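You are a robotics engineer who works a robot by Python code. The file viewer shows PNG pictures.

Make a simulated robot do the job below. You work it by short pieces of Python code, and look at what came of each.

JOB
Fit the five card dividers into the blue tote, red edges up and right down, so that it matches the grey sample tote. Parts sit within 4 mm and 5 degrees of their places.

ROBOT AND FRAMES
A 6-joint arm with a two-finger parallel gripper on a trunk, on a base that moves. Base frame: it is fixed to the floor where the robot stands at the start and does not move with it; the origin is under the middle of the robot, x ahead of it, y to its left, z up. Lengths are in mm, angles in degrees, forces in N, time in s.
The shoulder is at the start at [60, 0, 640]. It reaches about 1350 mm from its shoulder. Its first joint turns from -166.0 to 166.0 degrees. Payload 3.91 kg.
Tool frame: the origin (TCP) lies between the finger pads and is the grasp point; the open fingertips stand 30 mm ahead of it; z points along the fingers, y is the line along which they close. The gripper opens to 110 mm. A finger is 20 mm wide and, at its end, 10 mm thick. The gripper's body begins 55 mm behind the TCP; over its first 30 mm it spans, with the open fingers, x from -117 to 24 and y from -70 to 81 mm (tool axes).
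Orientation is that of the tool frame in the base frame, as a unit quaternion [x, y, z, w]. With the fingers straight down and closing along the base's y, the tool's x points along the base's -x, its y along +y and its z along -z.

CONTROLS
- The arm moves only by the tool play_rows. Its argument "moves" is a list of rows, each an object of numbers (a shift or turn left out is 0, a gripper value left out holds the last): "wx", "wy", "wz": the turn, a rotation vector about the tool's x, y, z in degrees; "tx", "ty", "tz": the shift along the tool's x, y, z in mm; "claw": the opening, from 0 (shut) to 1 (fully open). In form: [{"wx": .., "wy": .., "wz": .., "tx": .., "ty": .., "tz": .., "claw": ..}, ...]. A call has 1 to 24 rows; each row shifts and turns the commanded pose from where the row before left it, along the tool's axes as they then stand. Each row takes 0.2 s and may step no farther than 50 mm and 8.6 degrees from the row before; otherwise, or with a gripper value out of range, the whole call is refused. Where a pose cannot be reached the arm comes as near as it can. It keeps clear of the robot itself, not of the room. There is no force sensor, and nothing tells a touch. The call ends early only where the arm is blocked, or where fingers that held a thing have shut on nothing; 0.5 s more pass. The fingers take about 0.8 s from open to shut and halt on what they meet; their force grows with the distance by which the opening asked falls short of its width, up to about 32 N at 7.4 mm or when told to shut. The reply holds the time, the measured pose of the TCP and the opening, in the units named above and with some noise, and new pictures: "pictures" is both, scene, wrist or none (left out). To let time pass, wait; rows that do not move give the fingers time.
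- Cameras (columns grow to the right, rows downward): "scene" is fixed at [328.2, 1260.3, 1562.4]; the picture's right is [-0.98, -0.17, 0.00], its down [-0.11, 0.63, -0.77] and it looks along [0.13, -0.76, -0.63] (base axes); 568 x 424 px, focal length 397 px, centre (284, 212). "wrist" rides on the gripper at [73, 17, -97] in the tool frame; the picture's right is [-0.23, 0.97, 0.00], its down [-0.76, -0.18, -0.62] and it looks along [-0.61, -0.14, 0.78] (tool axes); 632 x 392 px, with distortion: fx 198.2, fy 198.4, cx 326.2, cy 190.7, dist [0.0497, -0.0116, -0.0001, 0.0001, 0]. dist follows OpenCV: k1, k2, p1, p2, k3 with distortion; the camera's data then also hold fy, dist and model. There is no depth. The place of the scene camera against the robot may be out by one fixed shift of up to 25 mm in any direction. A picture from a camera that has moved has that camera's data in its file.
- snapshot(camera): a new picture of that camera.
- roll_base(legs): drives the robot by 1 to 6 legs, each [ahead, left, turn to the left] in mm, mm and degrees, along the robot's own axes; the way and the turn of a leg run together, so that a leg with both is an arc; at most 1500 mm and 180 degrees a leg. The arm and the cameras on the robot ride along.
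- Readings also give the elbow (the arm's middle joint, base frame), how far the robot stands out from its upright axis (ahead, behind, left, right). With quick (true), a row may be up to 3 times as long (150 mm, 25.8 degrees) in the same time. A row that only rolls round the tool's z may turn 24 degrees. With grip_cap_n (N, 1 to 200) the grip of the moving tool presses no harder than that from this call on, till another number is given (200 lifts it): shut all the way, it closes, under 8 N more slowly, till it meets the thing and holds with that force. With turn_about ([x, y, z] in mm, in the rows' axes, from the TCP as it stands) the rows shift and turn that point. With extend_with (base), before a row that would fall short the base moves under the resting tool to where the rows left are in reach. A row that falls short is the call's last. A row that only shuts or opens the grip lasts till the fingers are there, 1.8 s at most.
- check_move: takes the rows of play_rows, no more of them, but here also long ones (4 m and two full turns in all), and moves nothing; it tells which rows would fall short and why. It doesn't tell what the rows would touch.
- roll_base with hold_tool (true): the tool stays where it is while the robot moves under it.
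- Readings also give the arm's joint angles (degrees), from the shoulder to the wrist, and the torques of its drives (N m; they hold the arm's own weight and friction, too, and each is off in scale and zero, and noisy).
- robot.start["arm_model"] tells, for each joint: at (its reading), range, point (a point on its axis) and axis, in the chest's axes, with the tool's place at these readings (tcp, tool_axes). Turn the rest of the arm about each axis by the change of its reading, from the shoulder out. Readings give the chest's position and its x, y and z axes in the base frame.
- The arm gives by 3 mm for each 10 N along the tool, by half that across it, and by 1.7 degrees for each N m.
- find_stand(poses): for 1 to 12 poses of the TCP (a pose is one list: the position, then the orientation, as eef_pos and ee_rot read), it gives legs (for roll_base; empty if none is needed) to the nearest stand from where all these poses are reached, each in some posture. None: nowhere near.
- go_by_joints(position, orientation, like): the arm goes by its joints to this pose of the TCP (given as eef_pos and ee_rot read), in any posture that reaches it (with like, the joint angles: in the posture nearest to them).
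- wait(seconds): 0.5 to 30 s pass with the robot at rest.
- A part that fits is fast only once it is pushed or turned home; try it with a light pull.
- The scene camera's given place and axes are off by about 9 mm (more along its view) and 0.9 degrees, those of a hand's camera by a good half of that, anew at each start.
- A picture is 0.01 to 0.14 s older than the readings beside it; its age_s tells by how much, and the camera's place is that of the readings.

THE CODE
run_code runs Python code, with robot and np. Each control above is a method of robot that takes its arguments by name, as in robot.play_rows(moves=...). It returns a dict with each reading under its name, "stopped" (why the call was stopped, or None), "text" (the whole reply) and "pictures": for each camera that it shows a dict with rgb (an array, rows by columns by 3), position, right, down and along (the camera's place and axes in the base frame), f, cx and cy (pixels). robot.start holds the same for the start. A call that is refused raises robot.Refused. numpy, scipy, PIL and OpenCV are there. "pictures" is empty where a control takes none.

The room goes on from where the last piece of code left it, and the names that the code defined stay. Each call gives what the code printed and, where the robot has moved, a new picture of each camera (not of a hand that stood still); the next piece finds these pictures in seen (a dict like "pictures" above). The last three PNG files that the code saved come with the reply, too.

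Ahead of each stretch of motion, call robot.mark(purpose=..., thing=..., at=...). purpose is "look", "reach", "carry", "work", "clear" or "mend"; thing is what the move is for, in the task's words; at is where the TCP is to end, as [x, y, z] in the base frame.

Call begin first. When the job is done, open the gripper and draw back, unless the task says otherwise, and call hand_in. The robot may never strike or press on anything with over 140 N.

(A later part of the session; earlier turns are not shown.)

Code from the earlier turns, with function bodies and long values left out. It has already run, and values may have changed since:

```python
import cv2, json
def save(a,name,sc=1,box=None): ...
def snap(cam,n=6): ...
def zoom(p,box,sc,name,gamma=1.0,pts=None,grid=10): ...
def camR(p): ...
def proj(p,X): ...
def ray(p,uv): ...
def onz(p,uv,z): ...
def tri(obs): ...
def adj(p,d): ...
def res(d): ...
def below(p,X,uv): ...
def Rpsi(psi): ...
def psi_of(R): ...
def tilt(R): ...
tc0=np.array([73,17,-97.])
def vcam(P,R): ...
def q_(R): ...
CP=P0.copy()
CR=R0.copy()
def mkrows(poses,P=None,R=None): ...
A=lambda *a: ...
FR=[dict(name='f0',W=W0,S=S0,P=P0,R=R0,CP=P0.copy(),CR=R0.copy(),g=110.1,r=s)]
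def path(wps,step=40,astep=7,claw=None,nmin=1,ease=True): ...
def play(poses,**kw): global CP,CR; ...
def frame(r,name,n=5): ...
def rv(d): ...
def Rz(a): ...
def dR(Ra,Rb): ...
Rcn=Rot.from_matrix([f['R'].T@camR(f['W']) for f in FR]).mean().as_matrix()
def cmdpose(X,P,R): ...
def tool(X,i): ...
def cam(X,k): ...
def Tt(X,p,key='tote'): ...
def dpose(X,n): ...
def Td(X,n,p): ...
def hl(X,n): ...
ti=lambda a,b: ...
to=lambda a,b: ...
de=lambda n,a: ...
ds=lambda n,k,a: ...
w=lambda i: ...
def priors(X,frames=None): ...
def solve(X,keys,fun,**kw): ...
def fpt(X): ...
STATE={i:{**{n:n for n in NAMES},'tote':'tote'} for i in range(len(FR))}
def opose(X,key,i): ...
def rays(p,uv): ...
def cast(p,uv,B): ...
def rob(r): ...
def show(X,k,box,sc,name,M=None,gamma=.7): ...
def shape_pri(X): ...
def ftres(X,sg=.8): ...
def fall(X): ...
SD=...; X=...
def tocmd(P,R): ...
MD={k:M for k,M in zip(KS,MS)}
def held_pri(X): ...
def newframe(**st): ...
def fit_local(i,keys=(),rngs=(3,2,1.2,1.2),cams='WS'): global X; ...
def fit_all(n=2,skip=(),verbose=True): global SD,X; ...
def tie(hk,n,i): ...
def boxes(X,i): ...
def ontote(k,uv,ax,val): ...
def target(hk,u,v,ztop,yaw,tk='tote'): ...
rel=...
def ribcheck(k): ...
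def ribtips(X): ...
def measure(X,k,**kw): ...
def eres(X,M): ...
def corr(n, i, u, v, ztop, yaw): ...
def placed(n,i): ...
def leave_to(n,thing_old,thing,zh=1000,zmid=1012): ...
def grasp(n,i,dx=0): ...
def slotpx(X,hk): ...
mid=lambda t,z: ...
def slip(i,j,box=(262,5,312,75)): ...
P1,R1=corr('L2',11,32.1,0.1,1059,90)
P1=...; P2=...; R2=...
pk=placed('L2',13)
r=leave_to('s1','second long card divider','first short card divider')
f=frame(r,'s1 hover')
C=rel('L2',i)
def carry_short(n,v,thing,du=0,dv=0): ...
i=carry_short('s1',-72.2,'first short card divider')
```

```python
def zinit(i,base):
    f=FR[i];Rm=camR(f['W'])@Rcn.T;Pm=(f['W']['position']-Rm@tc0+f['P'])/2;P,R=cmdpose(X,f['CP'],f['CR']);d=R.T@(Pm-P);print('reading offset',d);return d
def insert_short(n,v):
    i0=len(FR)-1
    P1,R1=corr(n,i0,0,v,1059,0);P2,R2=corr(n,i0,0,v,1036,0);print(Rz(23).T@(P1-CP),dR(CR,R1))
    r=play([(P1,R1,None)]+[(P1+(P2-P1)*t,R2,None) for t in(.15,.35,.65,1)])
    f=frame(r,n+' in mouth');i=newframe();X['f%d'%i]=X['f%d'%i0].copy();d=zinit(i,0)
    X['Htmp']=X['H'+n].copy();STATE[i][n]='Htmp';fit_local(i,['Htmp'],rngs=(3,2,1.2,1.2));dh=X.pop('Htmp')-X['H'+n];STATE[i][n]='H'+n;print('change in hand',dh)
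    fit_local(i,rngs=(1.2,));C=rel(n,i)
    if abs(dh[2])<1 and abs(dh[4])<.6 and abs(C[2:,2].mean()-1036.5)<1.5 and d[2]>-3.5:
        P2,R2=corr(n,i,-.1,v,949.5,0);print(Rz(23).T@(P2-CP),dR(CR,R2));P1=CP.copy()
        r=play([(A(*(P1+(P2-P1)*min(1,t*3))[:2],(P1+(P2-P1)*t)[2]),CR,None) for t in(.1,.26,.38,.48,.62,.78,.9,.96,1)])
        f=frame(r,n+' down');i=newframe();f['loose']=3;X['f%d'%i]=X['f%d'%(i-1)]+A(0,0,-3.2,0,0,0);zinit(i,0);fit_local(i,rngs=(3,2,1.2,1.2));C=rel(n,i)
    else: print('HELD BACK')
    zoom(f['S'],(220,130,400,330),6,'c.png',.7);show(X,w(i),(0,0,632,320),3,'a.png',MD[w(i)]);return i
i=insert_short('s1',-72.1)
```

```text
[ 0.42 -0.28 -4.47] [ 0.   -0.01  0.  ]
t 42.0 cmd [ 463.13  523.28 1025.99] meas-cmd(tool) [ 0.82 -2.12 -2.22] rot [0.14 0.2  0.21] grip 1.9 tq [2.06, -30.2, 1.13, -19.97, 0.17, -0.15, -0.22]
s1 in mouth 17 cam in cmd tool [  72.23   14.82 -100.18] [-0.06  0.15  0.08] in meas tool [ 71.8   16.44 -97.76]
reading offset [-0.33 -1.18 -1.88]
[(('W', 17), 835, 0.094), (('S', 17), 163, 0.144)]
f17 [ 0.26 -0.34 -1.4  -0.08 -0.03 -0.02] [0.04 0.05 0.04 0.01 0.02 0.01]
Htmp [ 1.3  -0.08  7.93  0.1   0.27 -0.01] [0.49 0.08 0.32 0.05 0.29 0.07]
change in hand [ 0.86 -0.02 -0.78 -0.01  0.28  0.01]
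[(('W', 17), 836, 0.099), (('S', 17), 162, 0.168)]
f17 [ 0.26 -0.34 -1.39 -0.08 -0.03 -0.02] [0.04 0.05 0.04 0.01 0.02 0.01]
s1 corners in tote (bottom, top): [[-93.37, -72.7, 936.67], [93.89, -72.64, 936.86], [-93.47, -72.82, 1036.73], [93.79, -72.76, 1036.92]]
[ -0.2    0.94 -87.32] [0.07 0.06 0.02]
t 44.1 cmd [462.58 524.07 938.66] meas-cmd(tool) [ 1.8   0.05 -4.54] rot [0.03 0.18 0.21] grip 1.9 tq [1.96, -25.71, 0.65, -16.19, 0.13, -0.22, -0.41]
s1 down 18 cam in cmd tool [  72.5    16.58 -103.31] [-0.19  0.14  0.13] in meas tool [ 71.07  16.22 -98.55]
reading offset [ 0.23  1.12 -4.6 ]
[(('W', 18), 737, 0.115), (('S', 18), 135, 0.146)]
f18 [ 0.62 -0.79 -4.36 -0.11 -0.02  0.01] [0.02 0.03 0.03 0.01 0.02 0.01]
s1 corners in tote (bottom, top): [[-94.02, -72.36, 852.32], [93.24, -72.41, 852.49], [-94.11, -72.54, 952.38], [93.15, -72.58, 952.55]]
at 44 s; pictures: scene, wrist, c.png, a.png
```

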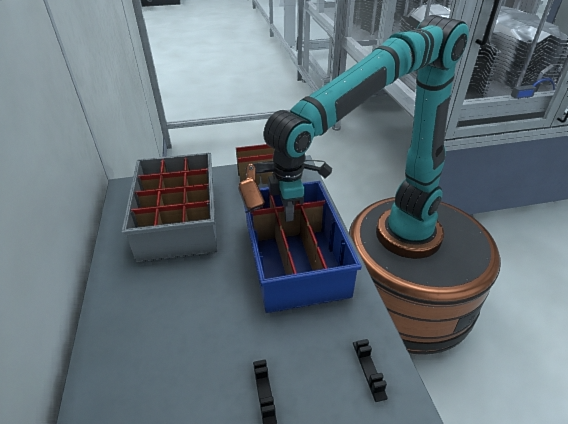

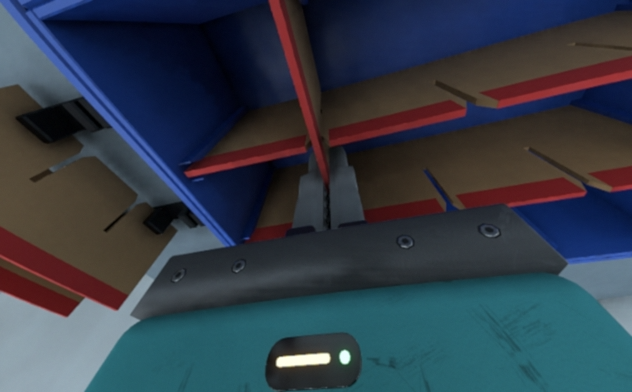

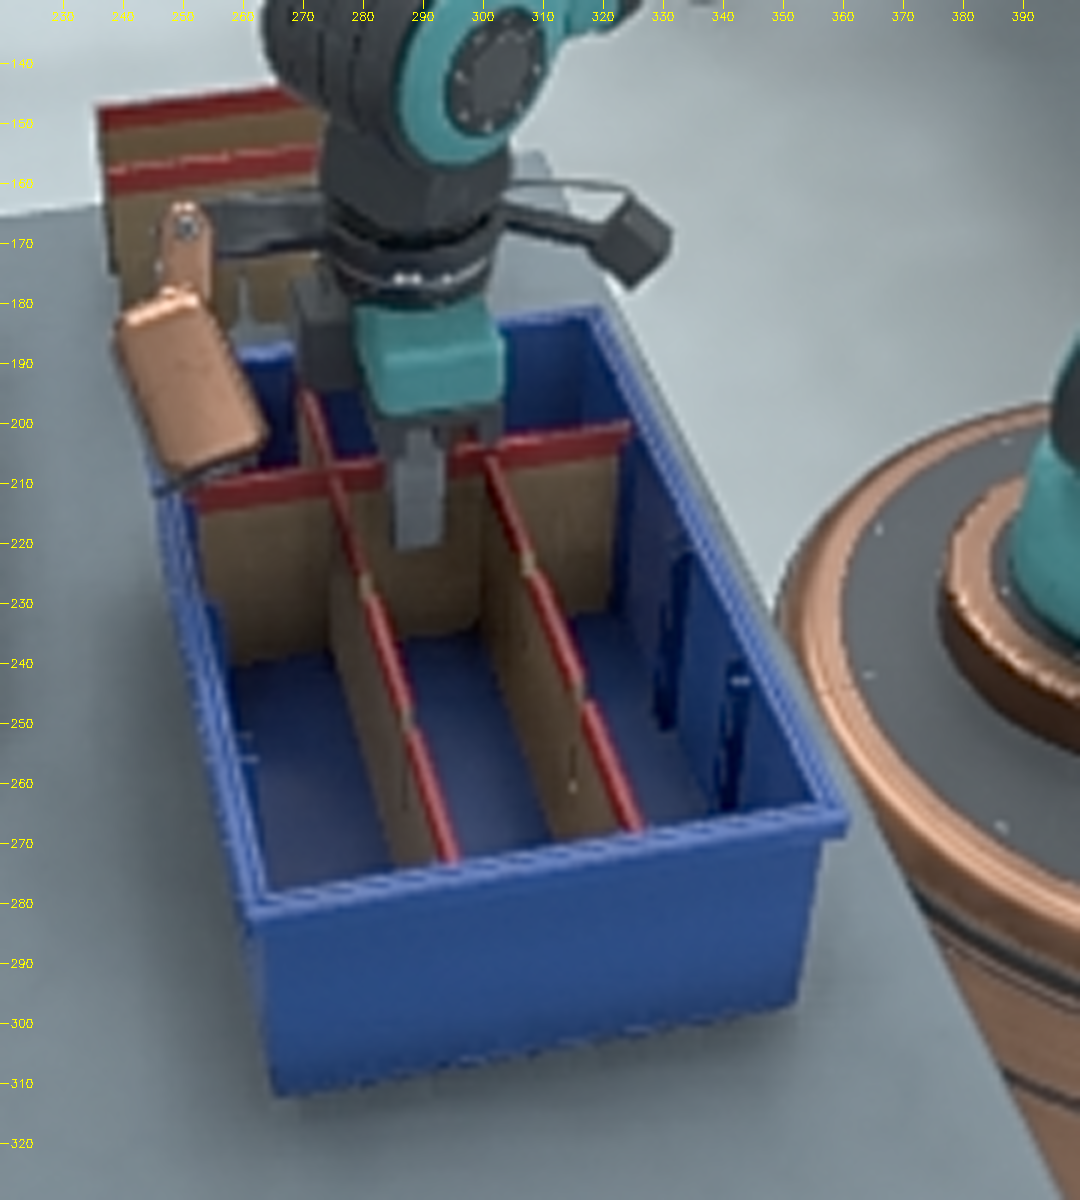

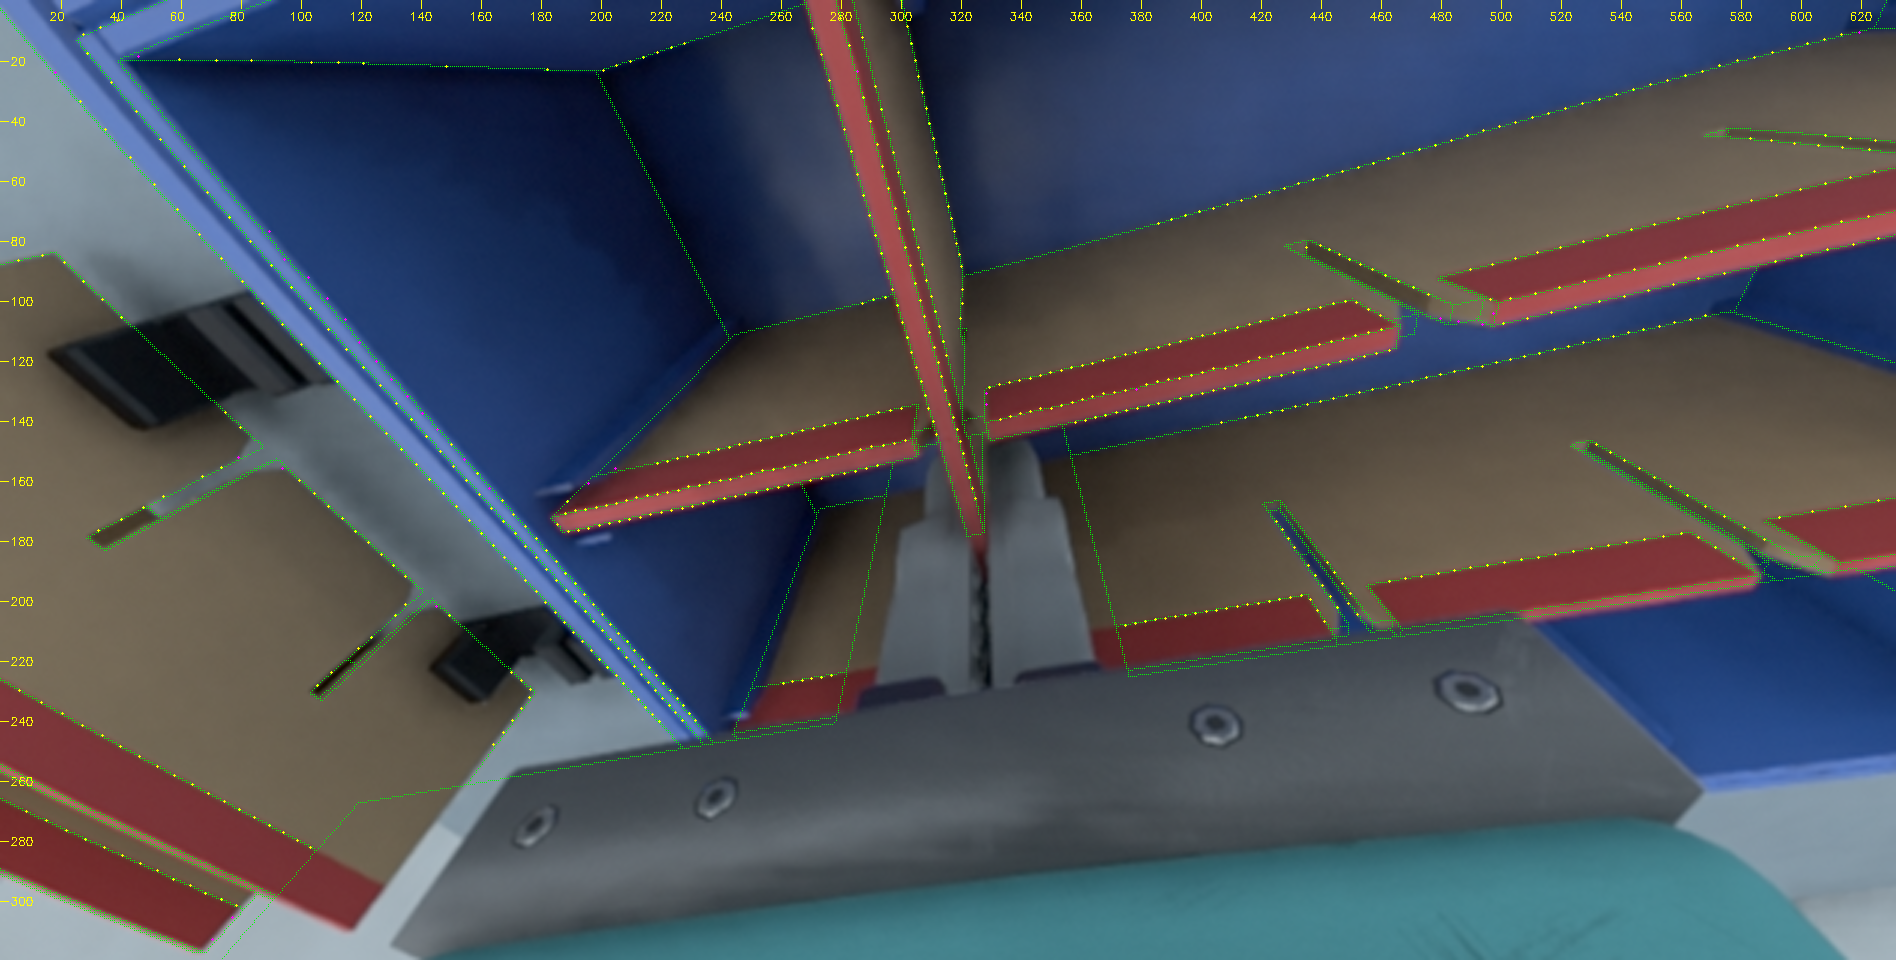

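```python
pk=placed('s1',i)
r=leave_to('s2','first short card divider','second short card divider')
f=frame(r,'s2 pre');i=newframe(s1=pk);X['f%d'%i]=X['f14'].copy();fit_local(i,[pk]);C=rel('s1',i)
for k in [('S',5),('S',7),('S',8),('S',12),('S',13),('S',17)]: MD.pop(k,None)
i=grasp('s2',i)
assert 1.2<FR[i]['g']<4
show(X,w(i),(0,0,632,320),2,'b.png',MD[w(i)])
i=carry_short('s2',0,'second short card divider',du=.2)
```

```text
every row is in reach 9
t 44.7 cmd [462.58 524.07 938.66] meas-cmd(tool) [ 0.24 -2.14 -1.84] rot [0.14 0.2  0.21] grip 26.1 tq [1.73, -31.6, 0.95, -20.08, 0.26, -0.21, -0.28]
t 47.1 cmd [556.03 304.69 998.55] meas-cmd(tool) [ 0.81 -1.05 -2.75] rot [0.13 0.27 0.21] grip 26.1 tq [1.3, -24.04, 0.95, -20.44, 0.34, -0.13, -0.28]
s2 pre 19 cam in cmd tool [  72.24   16.86 -100.56] [-0.1   0.17  0.13] in meas tool [ 71.96  17.43 -97.5 ]
[(('W', 19), 379, 0.096), (('S', 19), 203, 0.133)]
f19 [-0.6   0.92 -1.22 -0.1   0.03 -0.02] [0.07 0.06 0.06 0.03 0.04 0.01]
Ps1 [462.53 521.8  952.37  -0.    -0.05  22.96] [0.41 0.4  0.25 0.63 0.19 0.28]
s1 corners in tote (bottom, top): [[-94.2, -72.5, 852.23], [93.05, -72.4, 852.39], [-94.29, -72.5, 952.3], [92.97, -72.4, 952.45]]
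t 48.7 cmd [555.89 304.21 943.05] meas-cmd(tool) [ 2.59 -0.75 -3.76] rot [0.2 0.2 0.2] grip 2.2 tq [1.98, -23.41, 1.27, -20.07, 0.28, -0.13, -0.35]
s2 grip 20 cam in cmd tool [  74.03   16.2  -101.11] [0.08 0.35 0.1 ] in meas tool [ 71.84  16.34 -97.16]
[(('W', 20), 349, 0.099), (('S', 20), 182, 0.141)]
f20 [ 1.6   0.58 -1.35  0.12  0.14  0.  ] [0.06 0.11 0.1  0.05 0.04 0.03]
Hs2 [ 1.89 -0.02  8.91  0.09 -0.1   0.01] [0.2  0.07 0.25 0.05 0.1  0.06]
t 52.5 cmd [ 433.23  589.16 1053.58] meas-cmd(tool) [-0.05 -1.07 -2.03] rot [0.17 0.08 0.08] grip 1.9 tq [1.22, -34.83, 0.54, -20.44, 0.26, -0.04, -0.37]
s2 hover 21 cam in cmd tool [ 71.01  16.97 -99.73] [0.04 0.23 0.14] in meas tool [ 71.21  17.64 -97.66]
[(('W', 21), 870, 0.124), (('S', 21), 153, 0.194)]
f21 [-0.02  0.43 -2.06 -0.06  0.09 -0.04] [0.06 0.06 0.04 0.01 0.03 0.01]
[('S0', 381, 0.09), ('W0', 115, 0.07), ('W1', 152, 0.1), ('W2', 391, 0.09), ('W3', 509, 0.1), ('W4', 312, 0.09), ('W5', 363, 0.11), ('W6', 315, 0.09), ('S6', 247, 0.1), ('W7', 362, 0.09), ('W8', 262, 0.11), ('W9', 167, 0.09), ('S9', 132, 0.09), ('W10', 167, 0.09), ('S10', 127, 0.11), ('W11', 433, 0.1), ('S11', 126, 0.19), ('W12', 464, 0.08), ('W13', 382, 0.09), ('W14', 687, 0.09), ('S14', 196, 0.13), ('W15', 588, 0.08), ('S15', 172, 0.14), ('W16', 825, 0.08), ('S16', 173, 0.17), ('W17', 840, 0.09), ('W18', 738, 0.09), ('S18', 137, 0.12), ('W19', 376, 0.09), ('S19', 204, 0.12), ('W20', 349, 0.09), ('S20', 183, 0.13), ('W21', 864, 0.08), ('S21', 153, 0.16)]
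[ 1.88 -0.05  8.75  0.09 -0.12  0.  ] [0.25 0.09 0.47 0.04 0.1  0.06] [-0.1   0.24 -1.77 -0.08  0.07 -0.03]
L1 corners in tote (bottom, top): [[-32.26, -142.99, 853.25], [-32.31, 143.0, 853.05], [-32.26, -142.92, 953.36], [-32.3, 143.07, 953.16]]
L2 corners in tote (bottom, top): [[31.95, -142.77, 852.64], [31.87, 143.22, 852.62], [31.93, -142.76, 952.75], [31.85, 143.23, 952.73]]
s2 corners in tote (bottom, top): [[-93.47, 0.38, 965.05], [93.87, 0.43, 964.76], [-93.32, 0.27, 1065.17], [94.02, 0.31, 1064.88]]
at 52 s; pictures: scene, wrist, b.png, a.png, c.png
```

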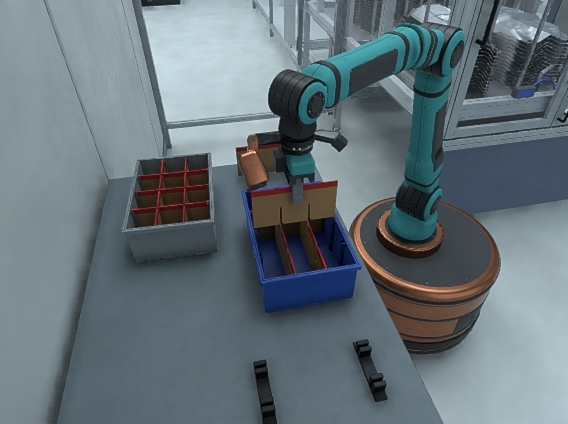

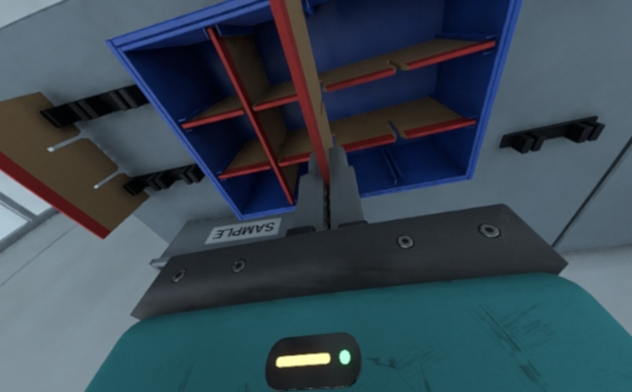

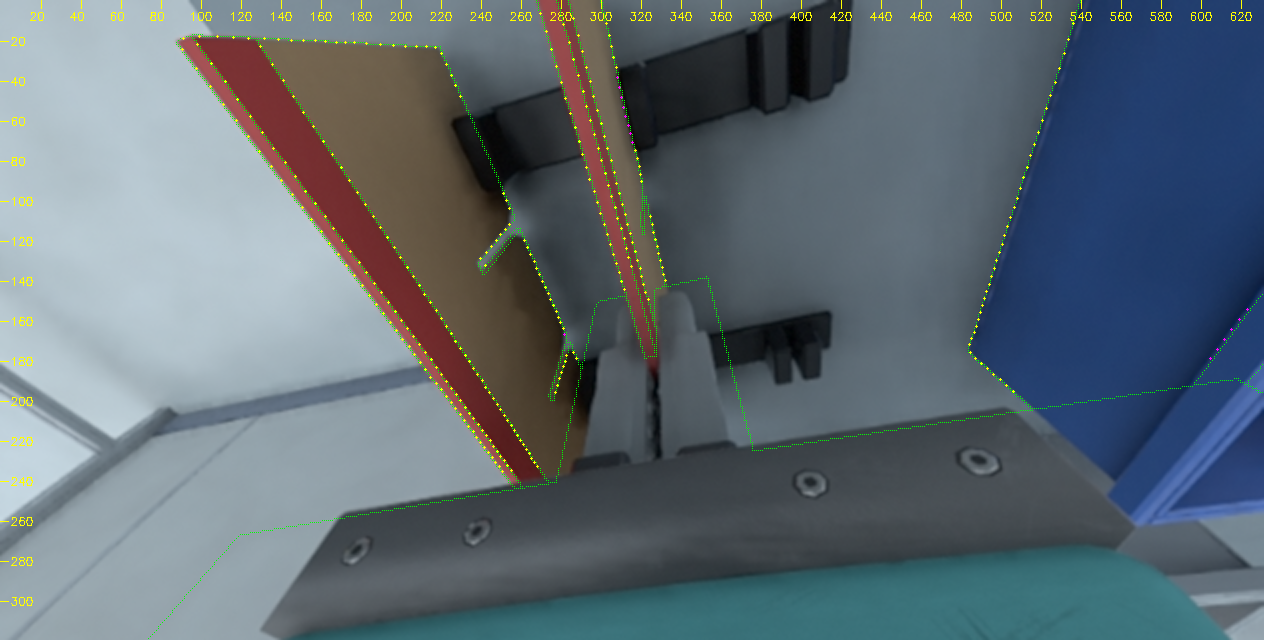

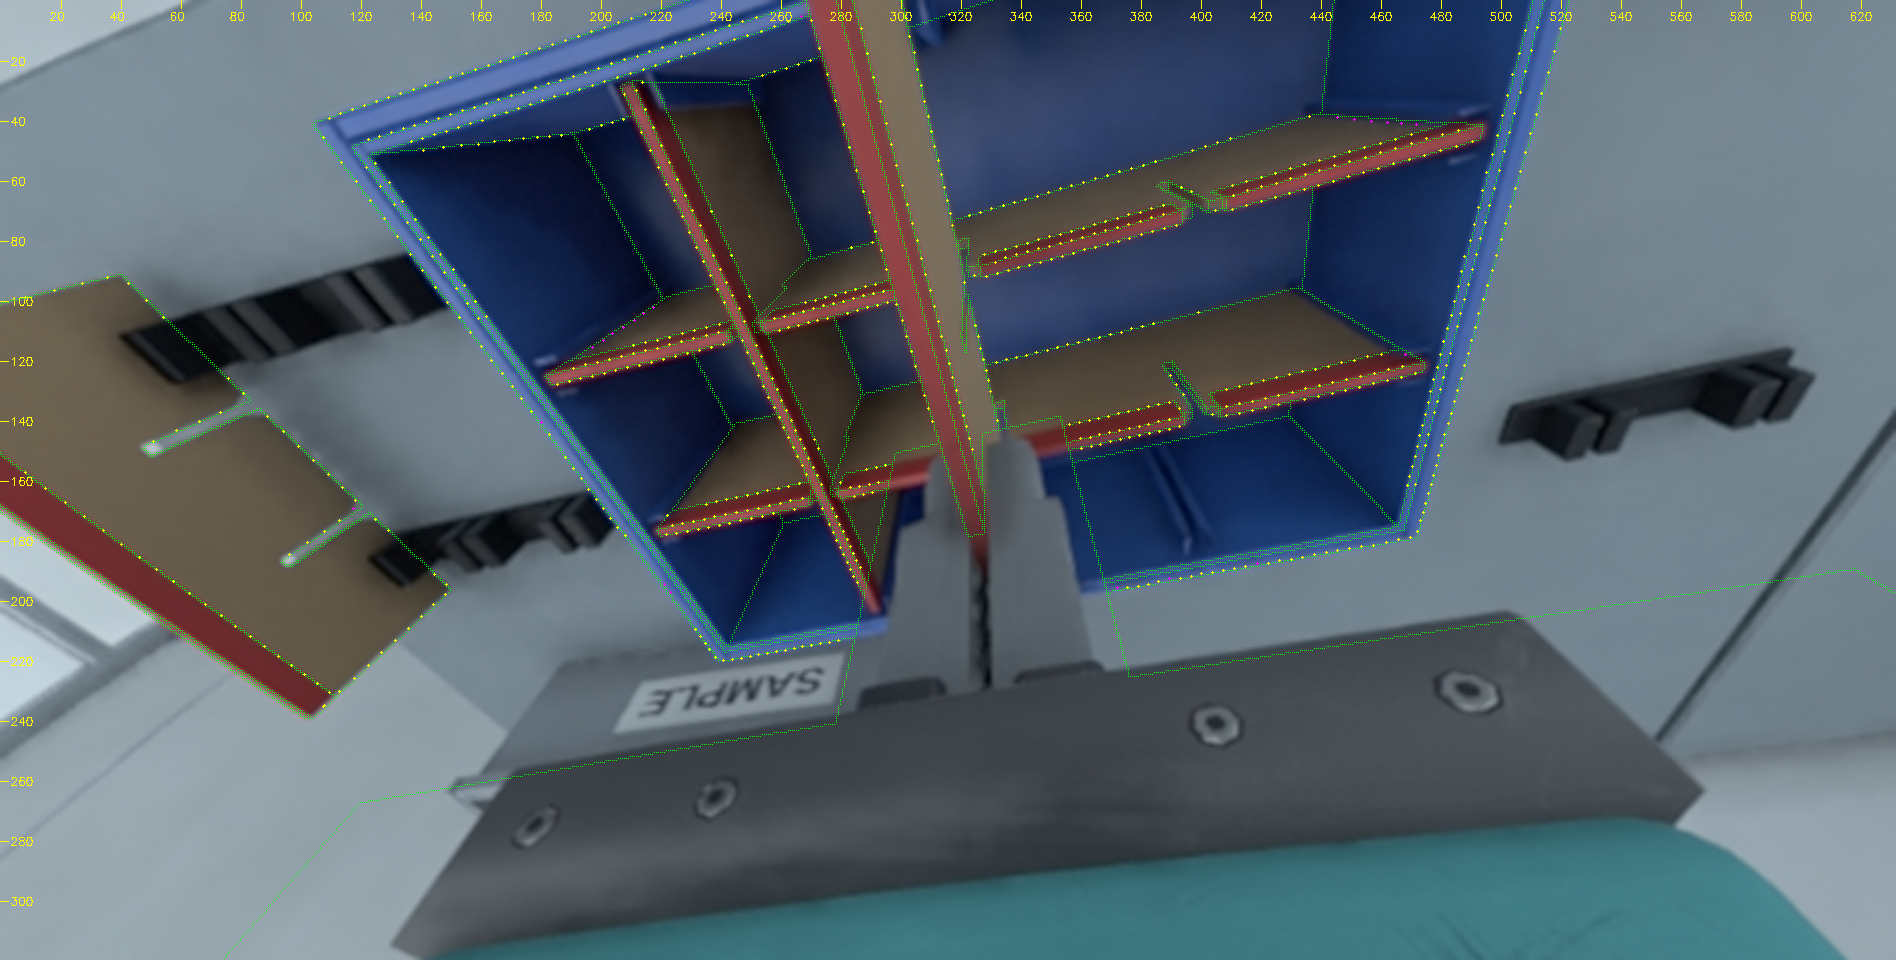

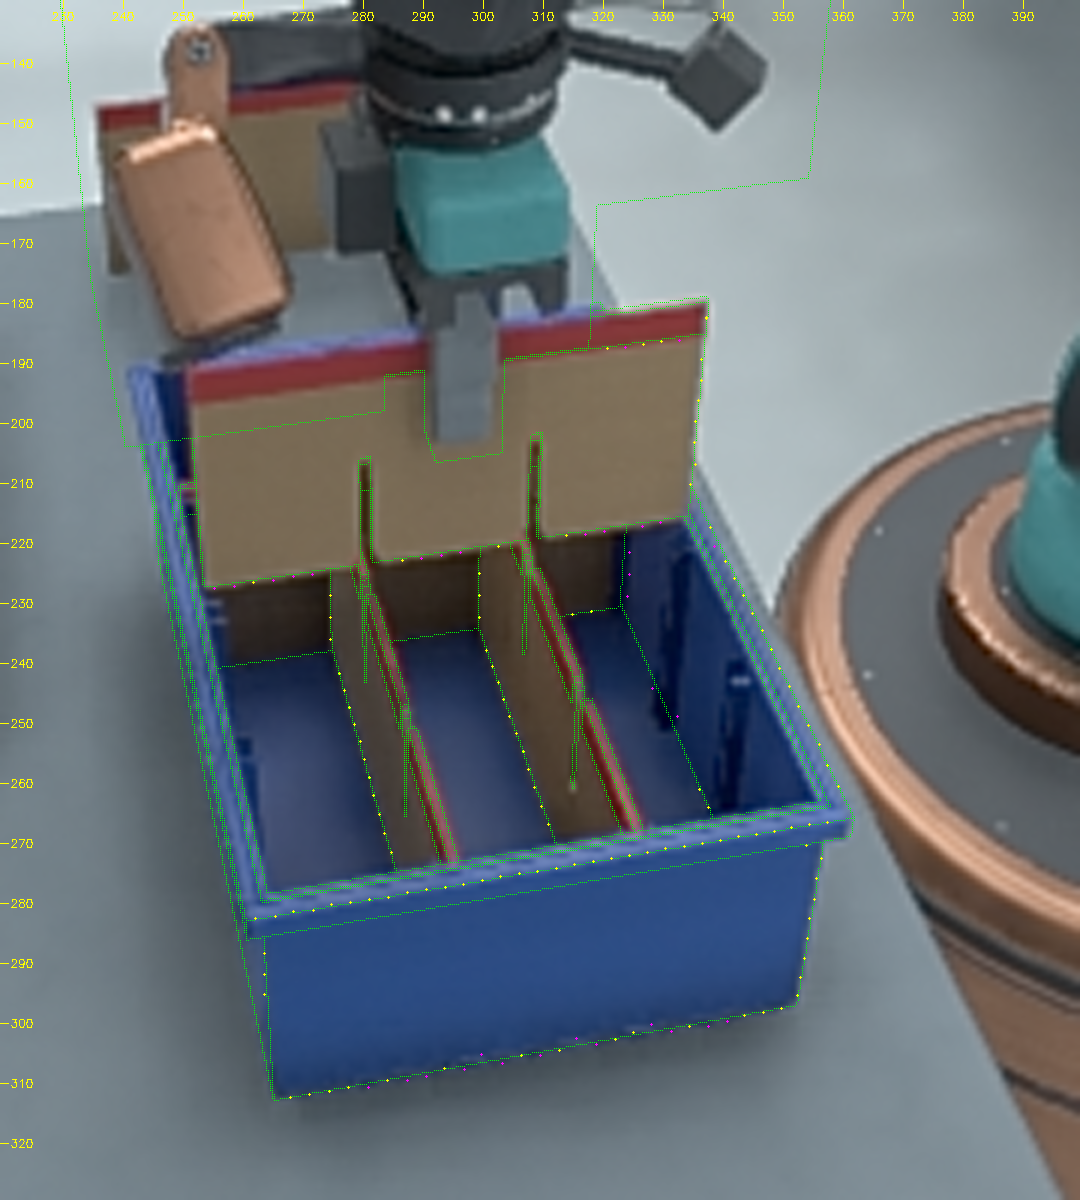

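```python
i=insert_short('s2',0.2)
```

```text
[-0.33 -0.08 -6.03] [ 0.06 -0.09  0.01]
t 53.9 cmd [ 432.97  589.04 1024.55] meas-cmd(tool) [ 0.15 -0.96 -2.65] rot [0.11 0.17 0.06] grip 1.9 tq [1.26, -35.64, 1.28, -20.63, 0.3, -0.19, -0.36]
s2 in mouth 22 cam in cmd tool [ 72.45  15.47 -99.88] [-0.08  0.26  0.19] in meas tool [ 72.6   16.17 -97.05]
reading offset [-0.24 -0.39 -1.68]
[(('W', 22), 934, 0.094), (('S', 22), 143, 0.113)]
f22 [-0.13 -0.66 -1.51 -0.13  0.16 -0.07] [0.04 0.05 0.03 0.01 0.02 0.01]
Htmp [ 2.17 -0.14  7.48  0.09  0.11  0.01] [0.47 0.08 0.34 0.05 0.29 0.07]
change in hand [ 0.29 -0.09 -1.27  0.01  0.23  0.  ]
[(('W', 22), 933, 0.093), (('S', 22), 143, 0.157)]
f22 [-0.13 -0.66 -1.5  -0.13  0.16 -0.07] [0.04 0.05 0.03 0.01 0.02 0.01]
s2 corners in tote (bottom, top): [[-93.78, -0.67, 935.77], [93.56, -0.55, 935.47], [-93.62, -0.77, 1035.88], [93.71, -0.64, 1035.58]]
HELD BACK
at 54 s; pictures: scene, wrist, c.png, a.png
```

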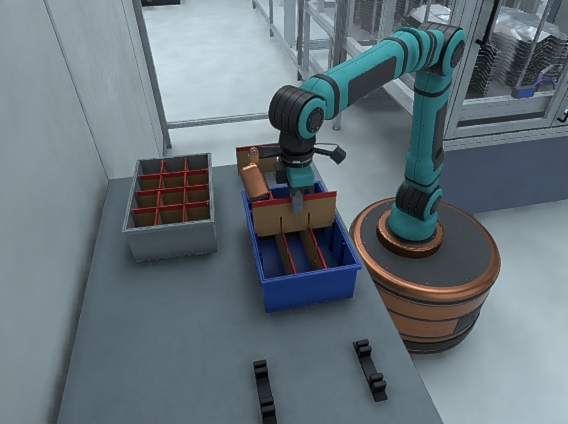

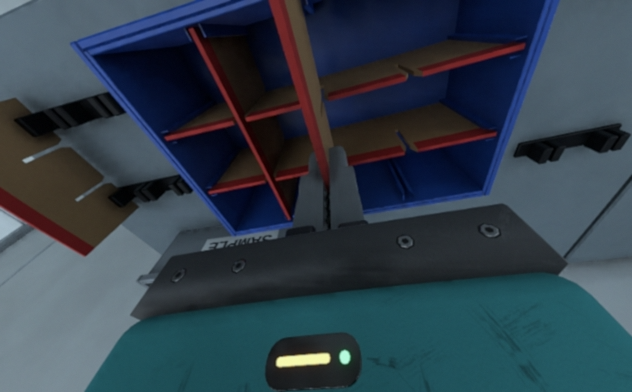

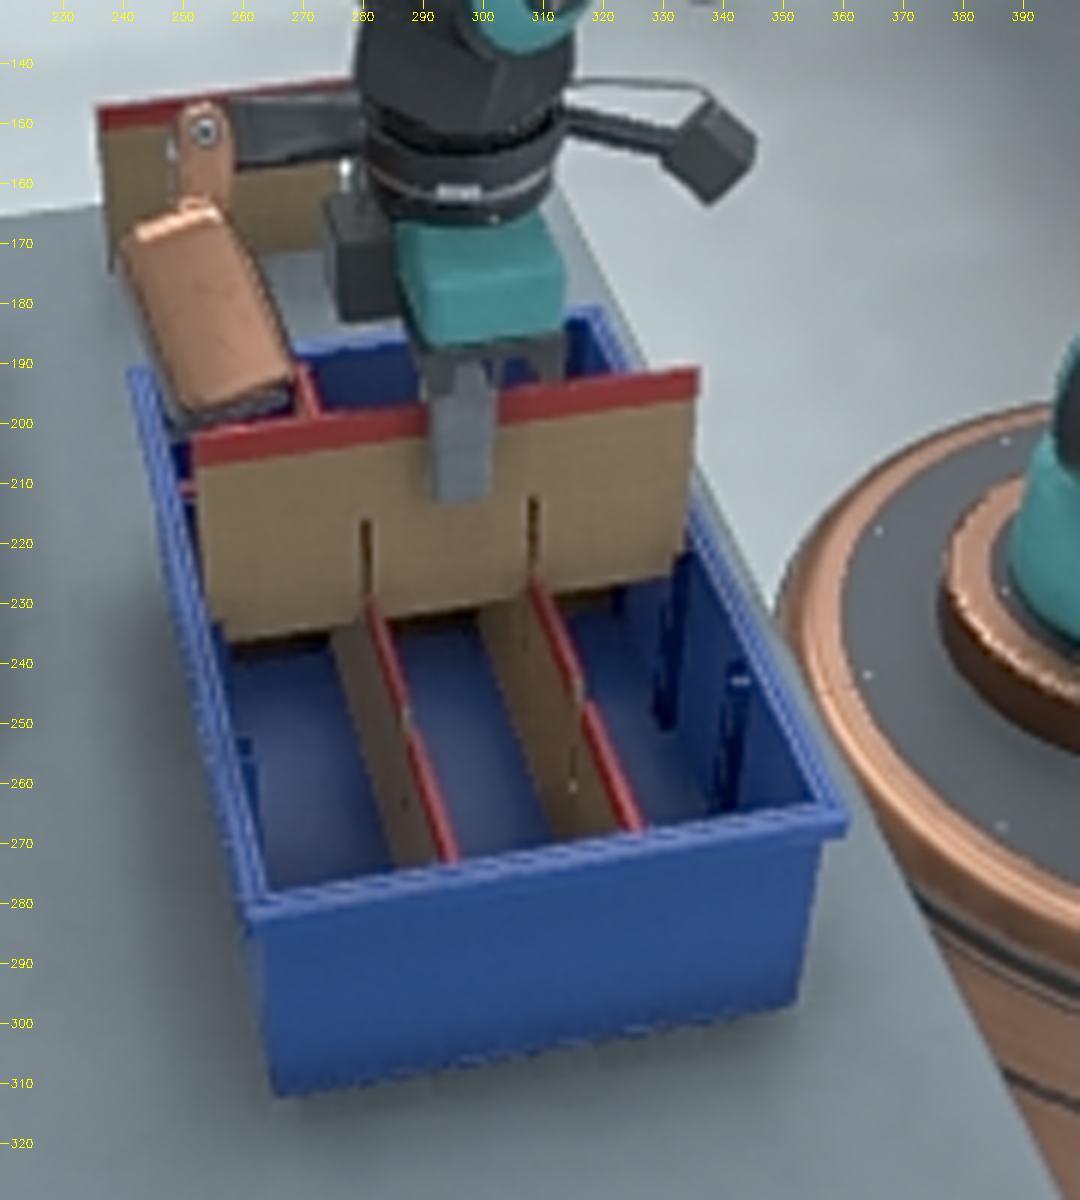

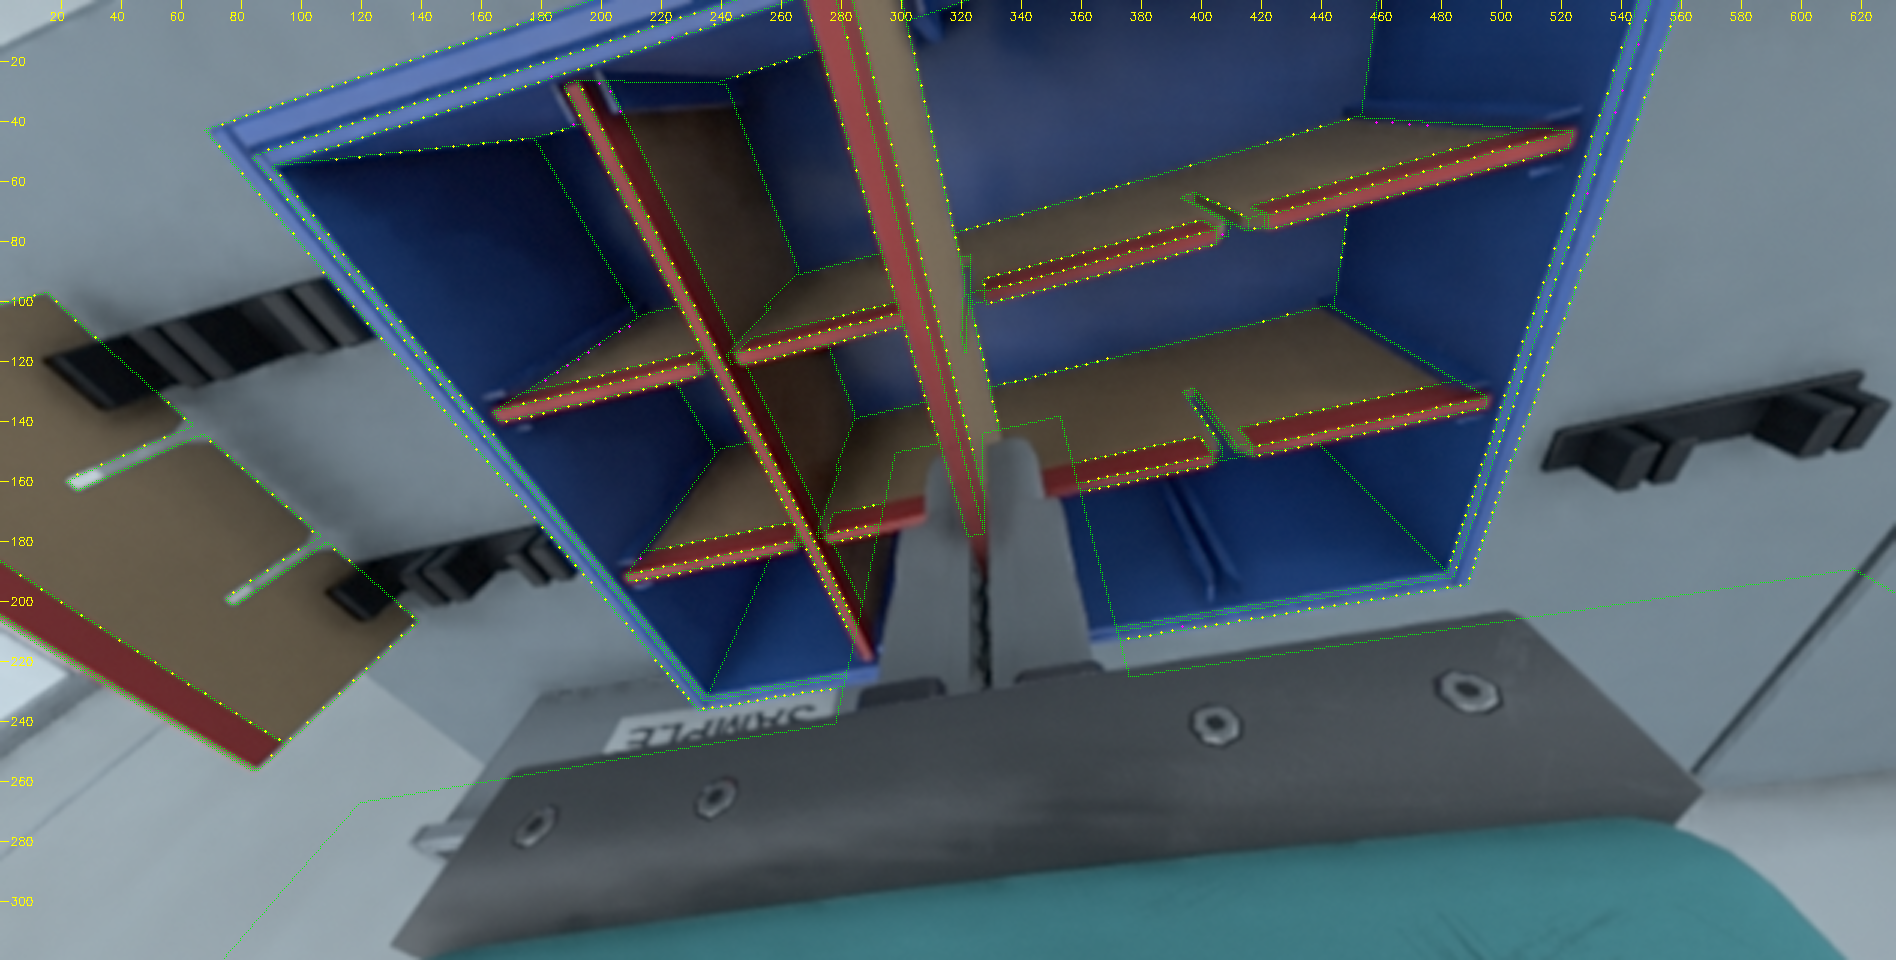

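```python
def seat(n,v):
    i=len(FR)-1
    P2,R2=corr(n,i,0,v,949.7,0);print(Rz(23).T@(P2-CP),dR(CR,R2));P1=CP.copy()
    r=play([(A(*(P1+(P2-P1)*min(1,t*3))[:2],(P1+(P2-P1)*t)[2]),CR,None) for t in(.1,.26,.38,.48,.62,.78,.9,.96,1)])
    f=frame(r,n+' down');i=newframe();f['loose']=3;X['f%d'%i]=X['f%d'%(i-1)]+A(0,0,-3,0,0,0);zinit(i,0);fit_local(i,rngs=(3,2,1.2,1.2));C=rel(n,i)
    zoom(f['S'],(220,130,400,330),5,'c.png',.7);show(X,w(i),(0,0,632,320),3,'a.png',MD[w(i)]);return i
i=seat('s2',0.2)
```

```text
[  0.1    1.17 -86.03] [ 0.06 -0.09  0.04]
t 55.9 cmd [432.6  590.16 938.52] meas-cmd(tool) [-0.94 -0.35 -5.08] rot [-0.    0.14  0.06] grip 1.9 tq [2.1, -29.63, 1.09, -16.91, 0.14, -0.32, -0.29]
s2 down 23 cam in cmd tool [  72.23   15.04 -104.42] [-0.2   0.2   0.12] in meas tool [ 73.44  15.32 -99.15]
reading offset [-1.08  0.12 -5.19]
[(('W', 23), 749, 0.091), (('S', 23), 113, 0.231)]
f23 [-0.51 -0.66 -4.33 -0.16  0.15 -0.02] [0.02 0.03 0.04 0.01 0.02 0.01]
s2 corners in tote (bottom, top): [[-93.41, 0.36, 852.54], [93.93, 0.31, 852.28], [-93.27, 0.21, 952.66], [94.07, 0.17, 952.4]]
at 56 s; pictures: scene, wrist, c.png, a.png
```

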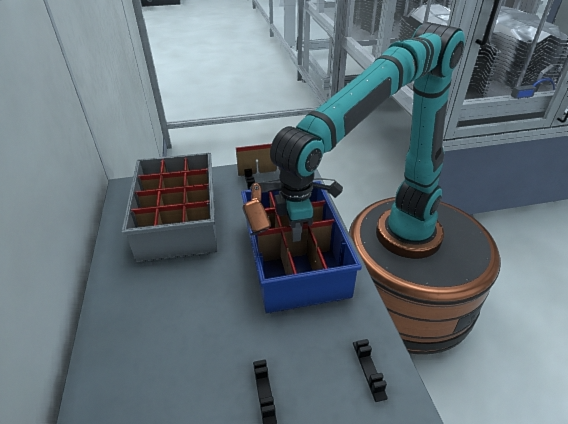

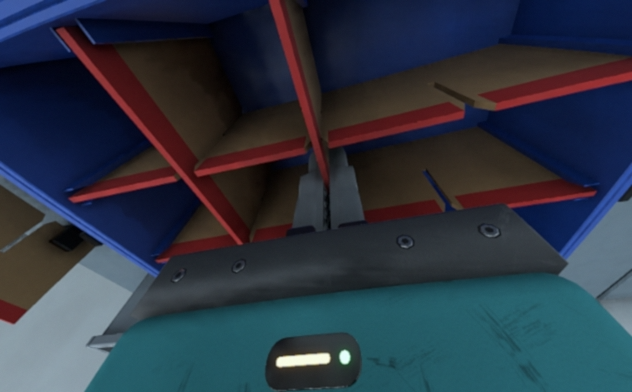

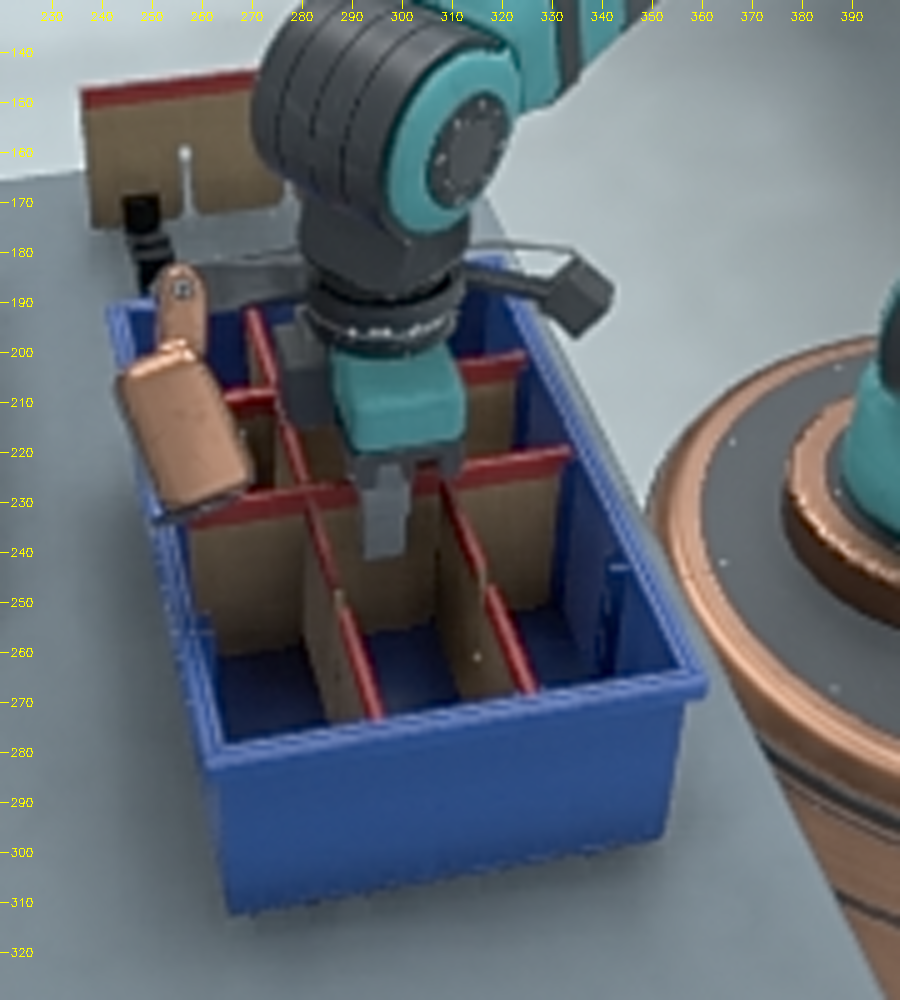

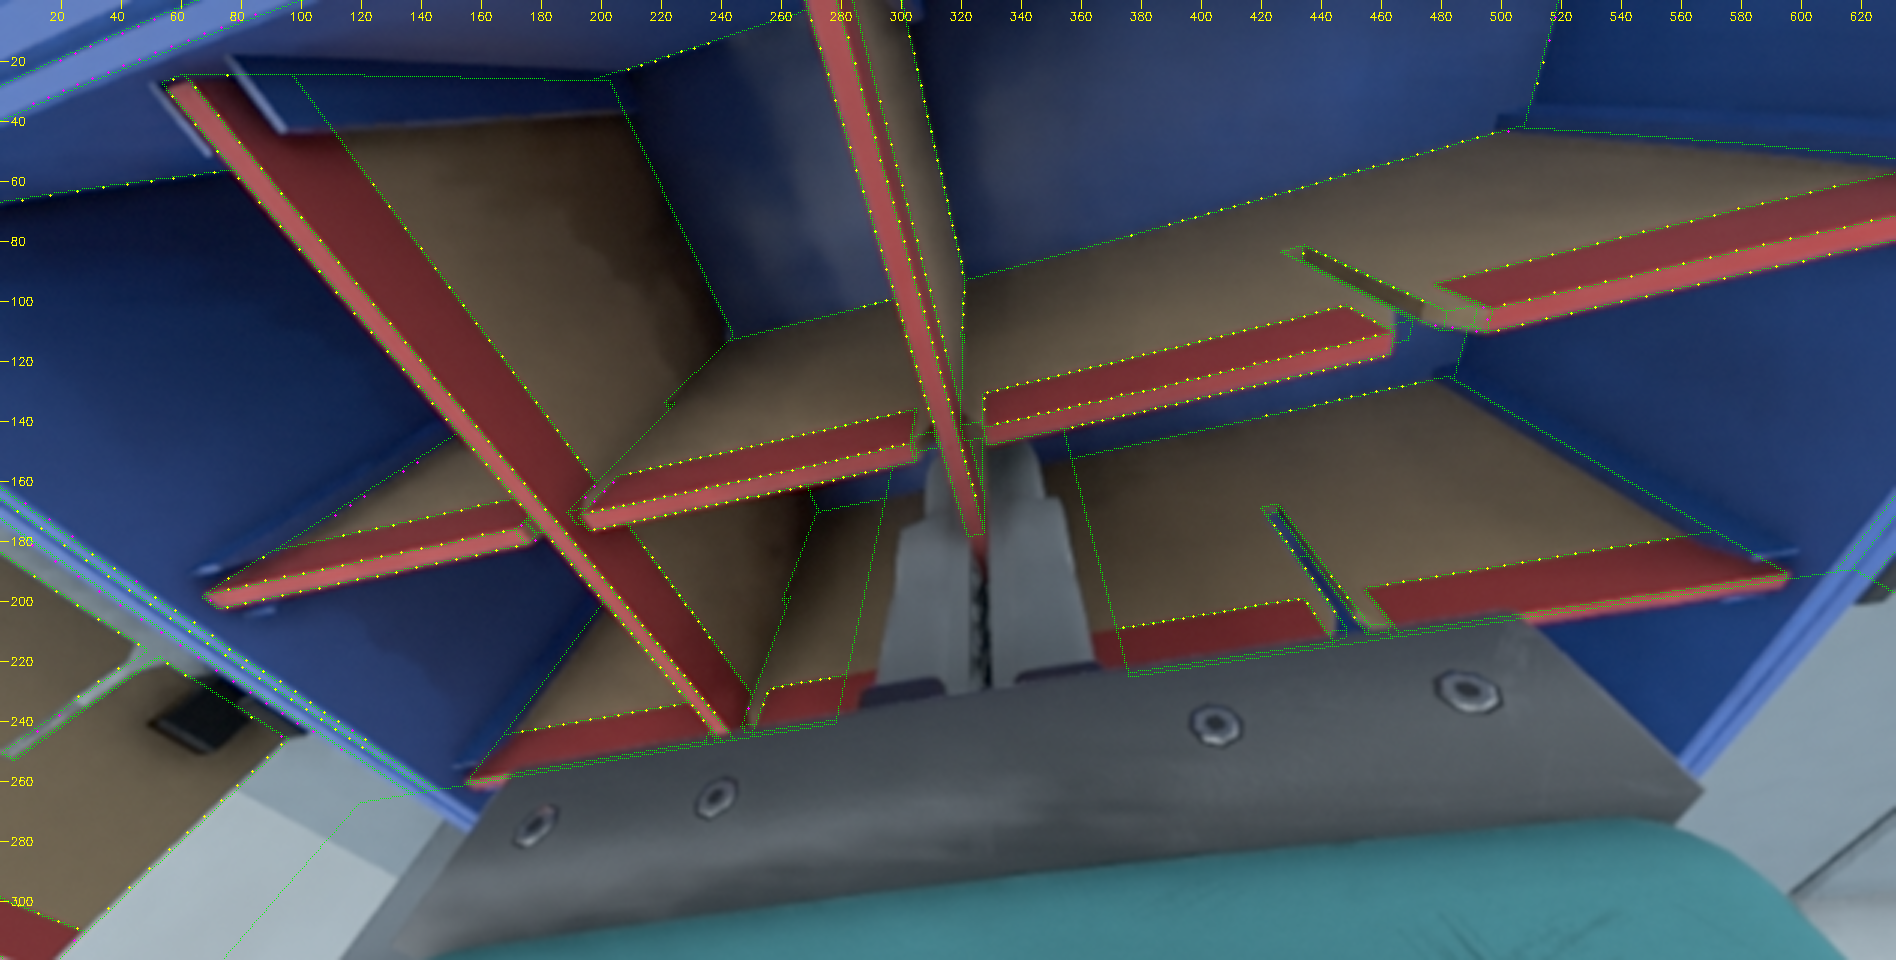

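```python
pk=placed('s2',i)
r=leave_to('s3','second short card divider','third short card divider')
f=frame(r,'s3 pre');i=newframe(s2=pk);X['f%d'%i]=X['f19'].copy();fit_local(i,[pk]);C=rel('s2',i)
for k in [('S',22),('S',23),('S',18)]: MD.pop(k,None)
i=grasp('s3',i,.7)
assert 1.2<FR[i]['g']<4
show(X,w(i),(0,0,632,320),2,'b.png',MD[w(i)])
i=carry_short('s3',72.3,'third short card divider',du=0)
```

```text
every row is in reach 13
t 56.8 cmd [432.6  590.16 938.52] meas-cmd(tool) [-0.72  0.93 -1.18] rot [0.09 0.28 0.06] grip 26.0 tq [2.15, -35.49, 1.26, -20.27, 0.33, -0.18, -0.47]
t 60.0 cmd [579.75 249.34 997.88] meas-cmd(tool) [ 0.17 -0.28 -3.52] rot [0.07 0.06 0.12] grip 26.0 tq [1.67, -22.44, 1.95, -20.52, 0.38, -0.06, -0.41]
s3 pre 24 cam in cmd tool [  71.72   16.23 -101.37] [0.06 0.23 0.17] in meas tool [ 71.68  16.24 -97.8 ]
[(('W', 24), 134, 0.105), (('S', 24), 190, 0.127)]
f24 [-0.24 -0.77 -0.77  0.14  0.    0.03] [0.24 0.08 0.21 0.05 0.06 0.04]
Ps2 [434.72 589.16 952.25   0.17   0.04  22.88] [0.51 0.85 0.81 0.94 0.25 0.33]
s2 corners in tote (bottom, top): [[-93.79, 0.82, 852.19], [93.55, 0.64, 852.07], [-93.73, 0.53, 952.3], [93.61, 0.35, 952.19]]
t 61.6 cmd [580.09 250.18 942.73] meas-cmd(tool) [ 1.85 -0.81 -1.58] rot [0.27 0.09 0.14] grip 2.4 tq [1.4, -22.65, 0.85, -20.44, 0.41, -0.15, -0.32]
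s3 grip 25 cam in cmd tool [  73.9    17.73 -100.4 ] [0.2  0.18 0.26] in meas tool [ 72.24  17.89 -98.8 ]
[(('W', 25), 131, 0.077), (('S', 25), 177, 0.132)]
f25 [ 0.46 -0.29  0.44  0.21  0.09  0.04] [0.33 0.29 0.31 0.06 0.06 0.05]
Hs3 [-0.13  0.12 10.26 -0.16 -0.08 -0.03] [0.38 0.08 0.39 0.05 0.11 0.06]
t 66.2 cmd [ 406.63  656.23 1052.05] meas-cmd(tool) [ 0.5   0.95 -0.35] rot [0.09 0.07 0.13] grip 2.0 tq [0.83, -39.8, 1.17, -20.35, 0.19, -0.19, -0.37]
s3 hover 26 cam in cmd tool [ 72.32  17.69 -98.65] [-0.04  0.09  0.12] in meas tool [ 71.97  16.42 -98.25]
[(('W', 26), 799, 0.116), (('S', 26), 124, 0.401)]
f26 [ 1.19  0.6   0.15  0.06  0.07 -0.02] [0.07 0.09 0.07 0.03 0.03 0.01]
[('S0', 381, 0.09), ('W0', 115, 0.07), ('W1', 151, 0.1), ('W2', 390, 0.09), ('W3', 507, 0.1), ('W4', 313, 0.09), ('W5', 366, 0.11), ('W6', 312, 0.09), ('S6', 247, 0.11), ('W7', 355, 0.1), ('W8', 258, 0.12), ('W9', 166, 0.09), ('S9', 132, 0.09), ('W10', 166, 0.09), ('S10', 128, 0.11), ('W11', 425, 0.09), ('S11', 125, 0.19), ('W12', 461, 0.08), ('W13', 383, 0.09), ('W14', 688, 0.09), ('S14', 193, 0.13), ('W15', 592, 0.08), ('S15', 169, 0.14), ('W16', 825, 0.08), ('S16', 172, 0.18), ('W17', 846, 0.1), ('W18', 736, 0.08), ('W19', 378, 0.09), ('S19', 204, 0.13), ('W20', 347, 0.09), ('S20', 183, 0.14), ('W21', 864, 0.07), ('S21', 153, 0.16), ('W22', 931, 0.08), ('W23', 743, 0.08), ('W24', 134, 0.09), ('S24', 190, 0.12), ('W25', 130, 0.08), ('S25', 177, 0.12), ('W26', 795, 0.07), ('S26', 122, 0.4)]
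[ 0.03  0.   10.01 -0.04 -0.09 -0.02] [0.35 0.09 0.52 0.04 0.11 0.06] [ 1.2   0.28 -0.07 -0.06  0.04 -0.03]
L1 corners in tote (bottom, top): [[-32.18, -142.64, 853.28], [-32.32, 143.03, 853.2], [-32.17, -142.61, 953.4], [-32.31, 143.06, 953.32]]
L2 corners in tote (bottom, top): [[32.08, -142.44, 852.64], [31.77, 143.23, 852.92], [32.06, -142.53, 952.77], [31.75, 143.13, 953.05]]
s3 corners in tote (bottom, top): [[-94.78, 72.67, 962.97], [92.45, 72.78, 962.82], [-94.7, 72.36, 1063.1], [92.53, 72.47, 1062.94]]
at 66 s; pictures: scene, wrist, b.png, a.png, c.png
```

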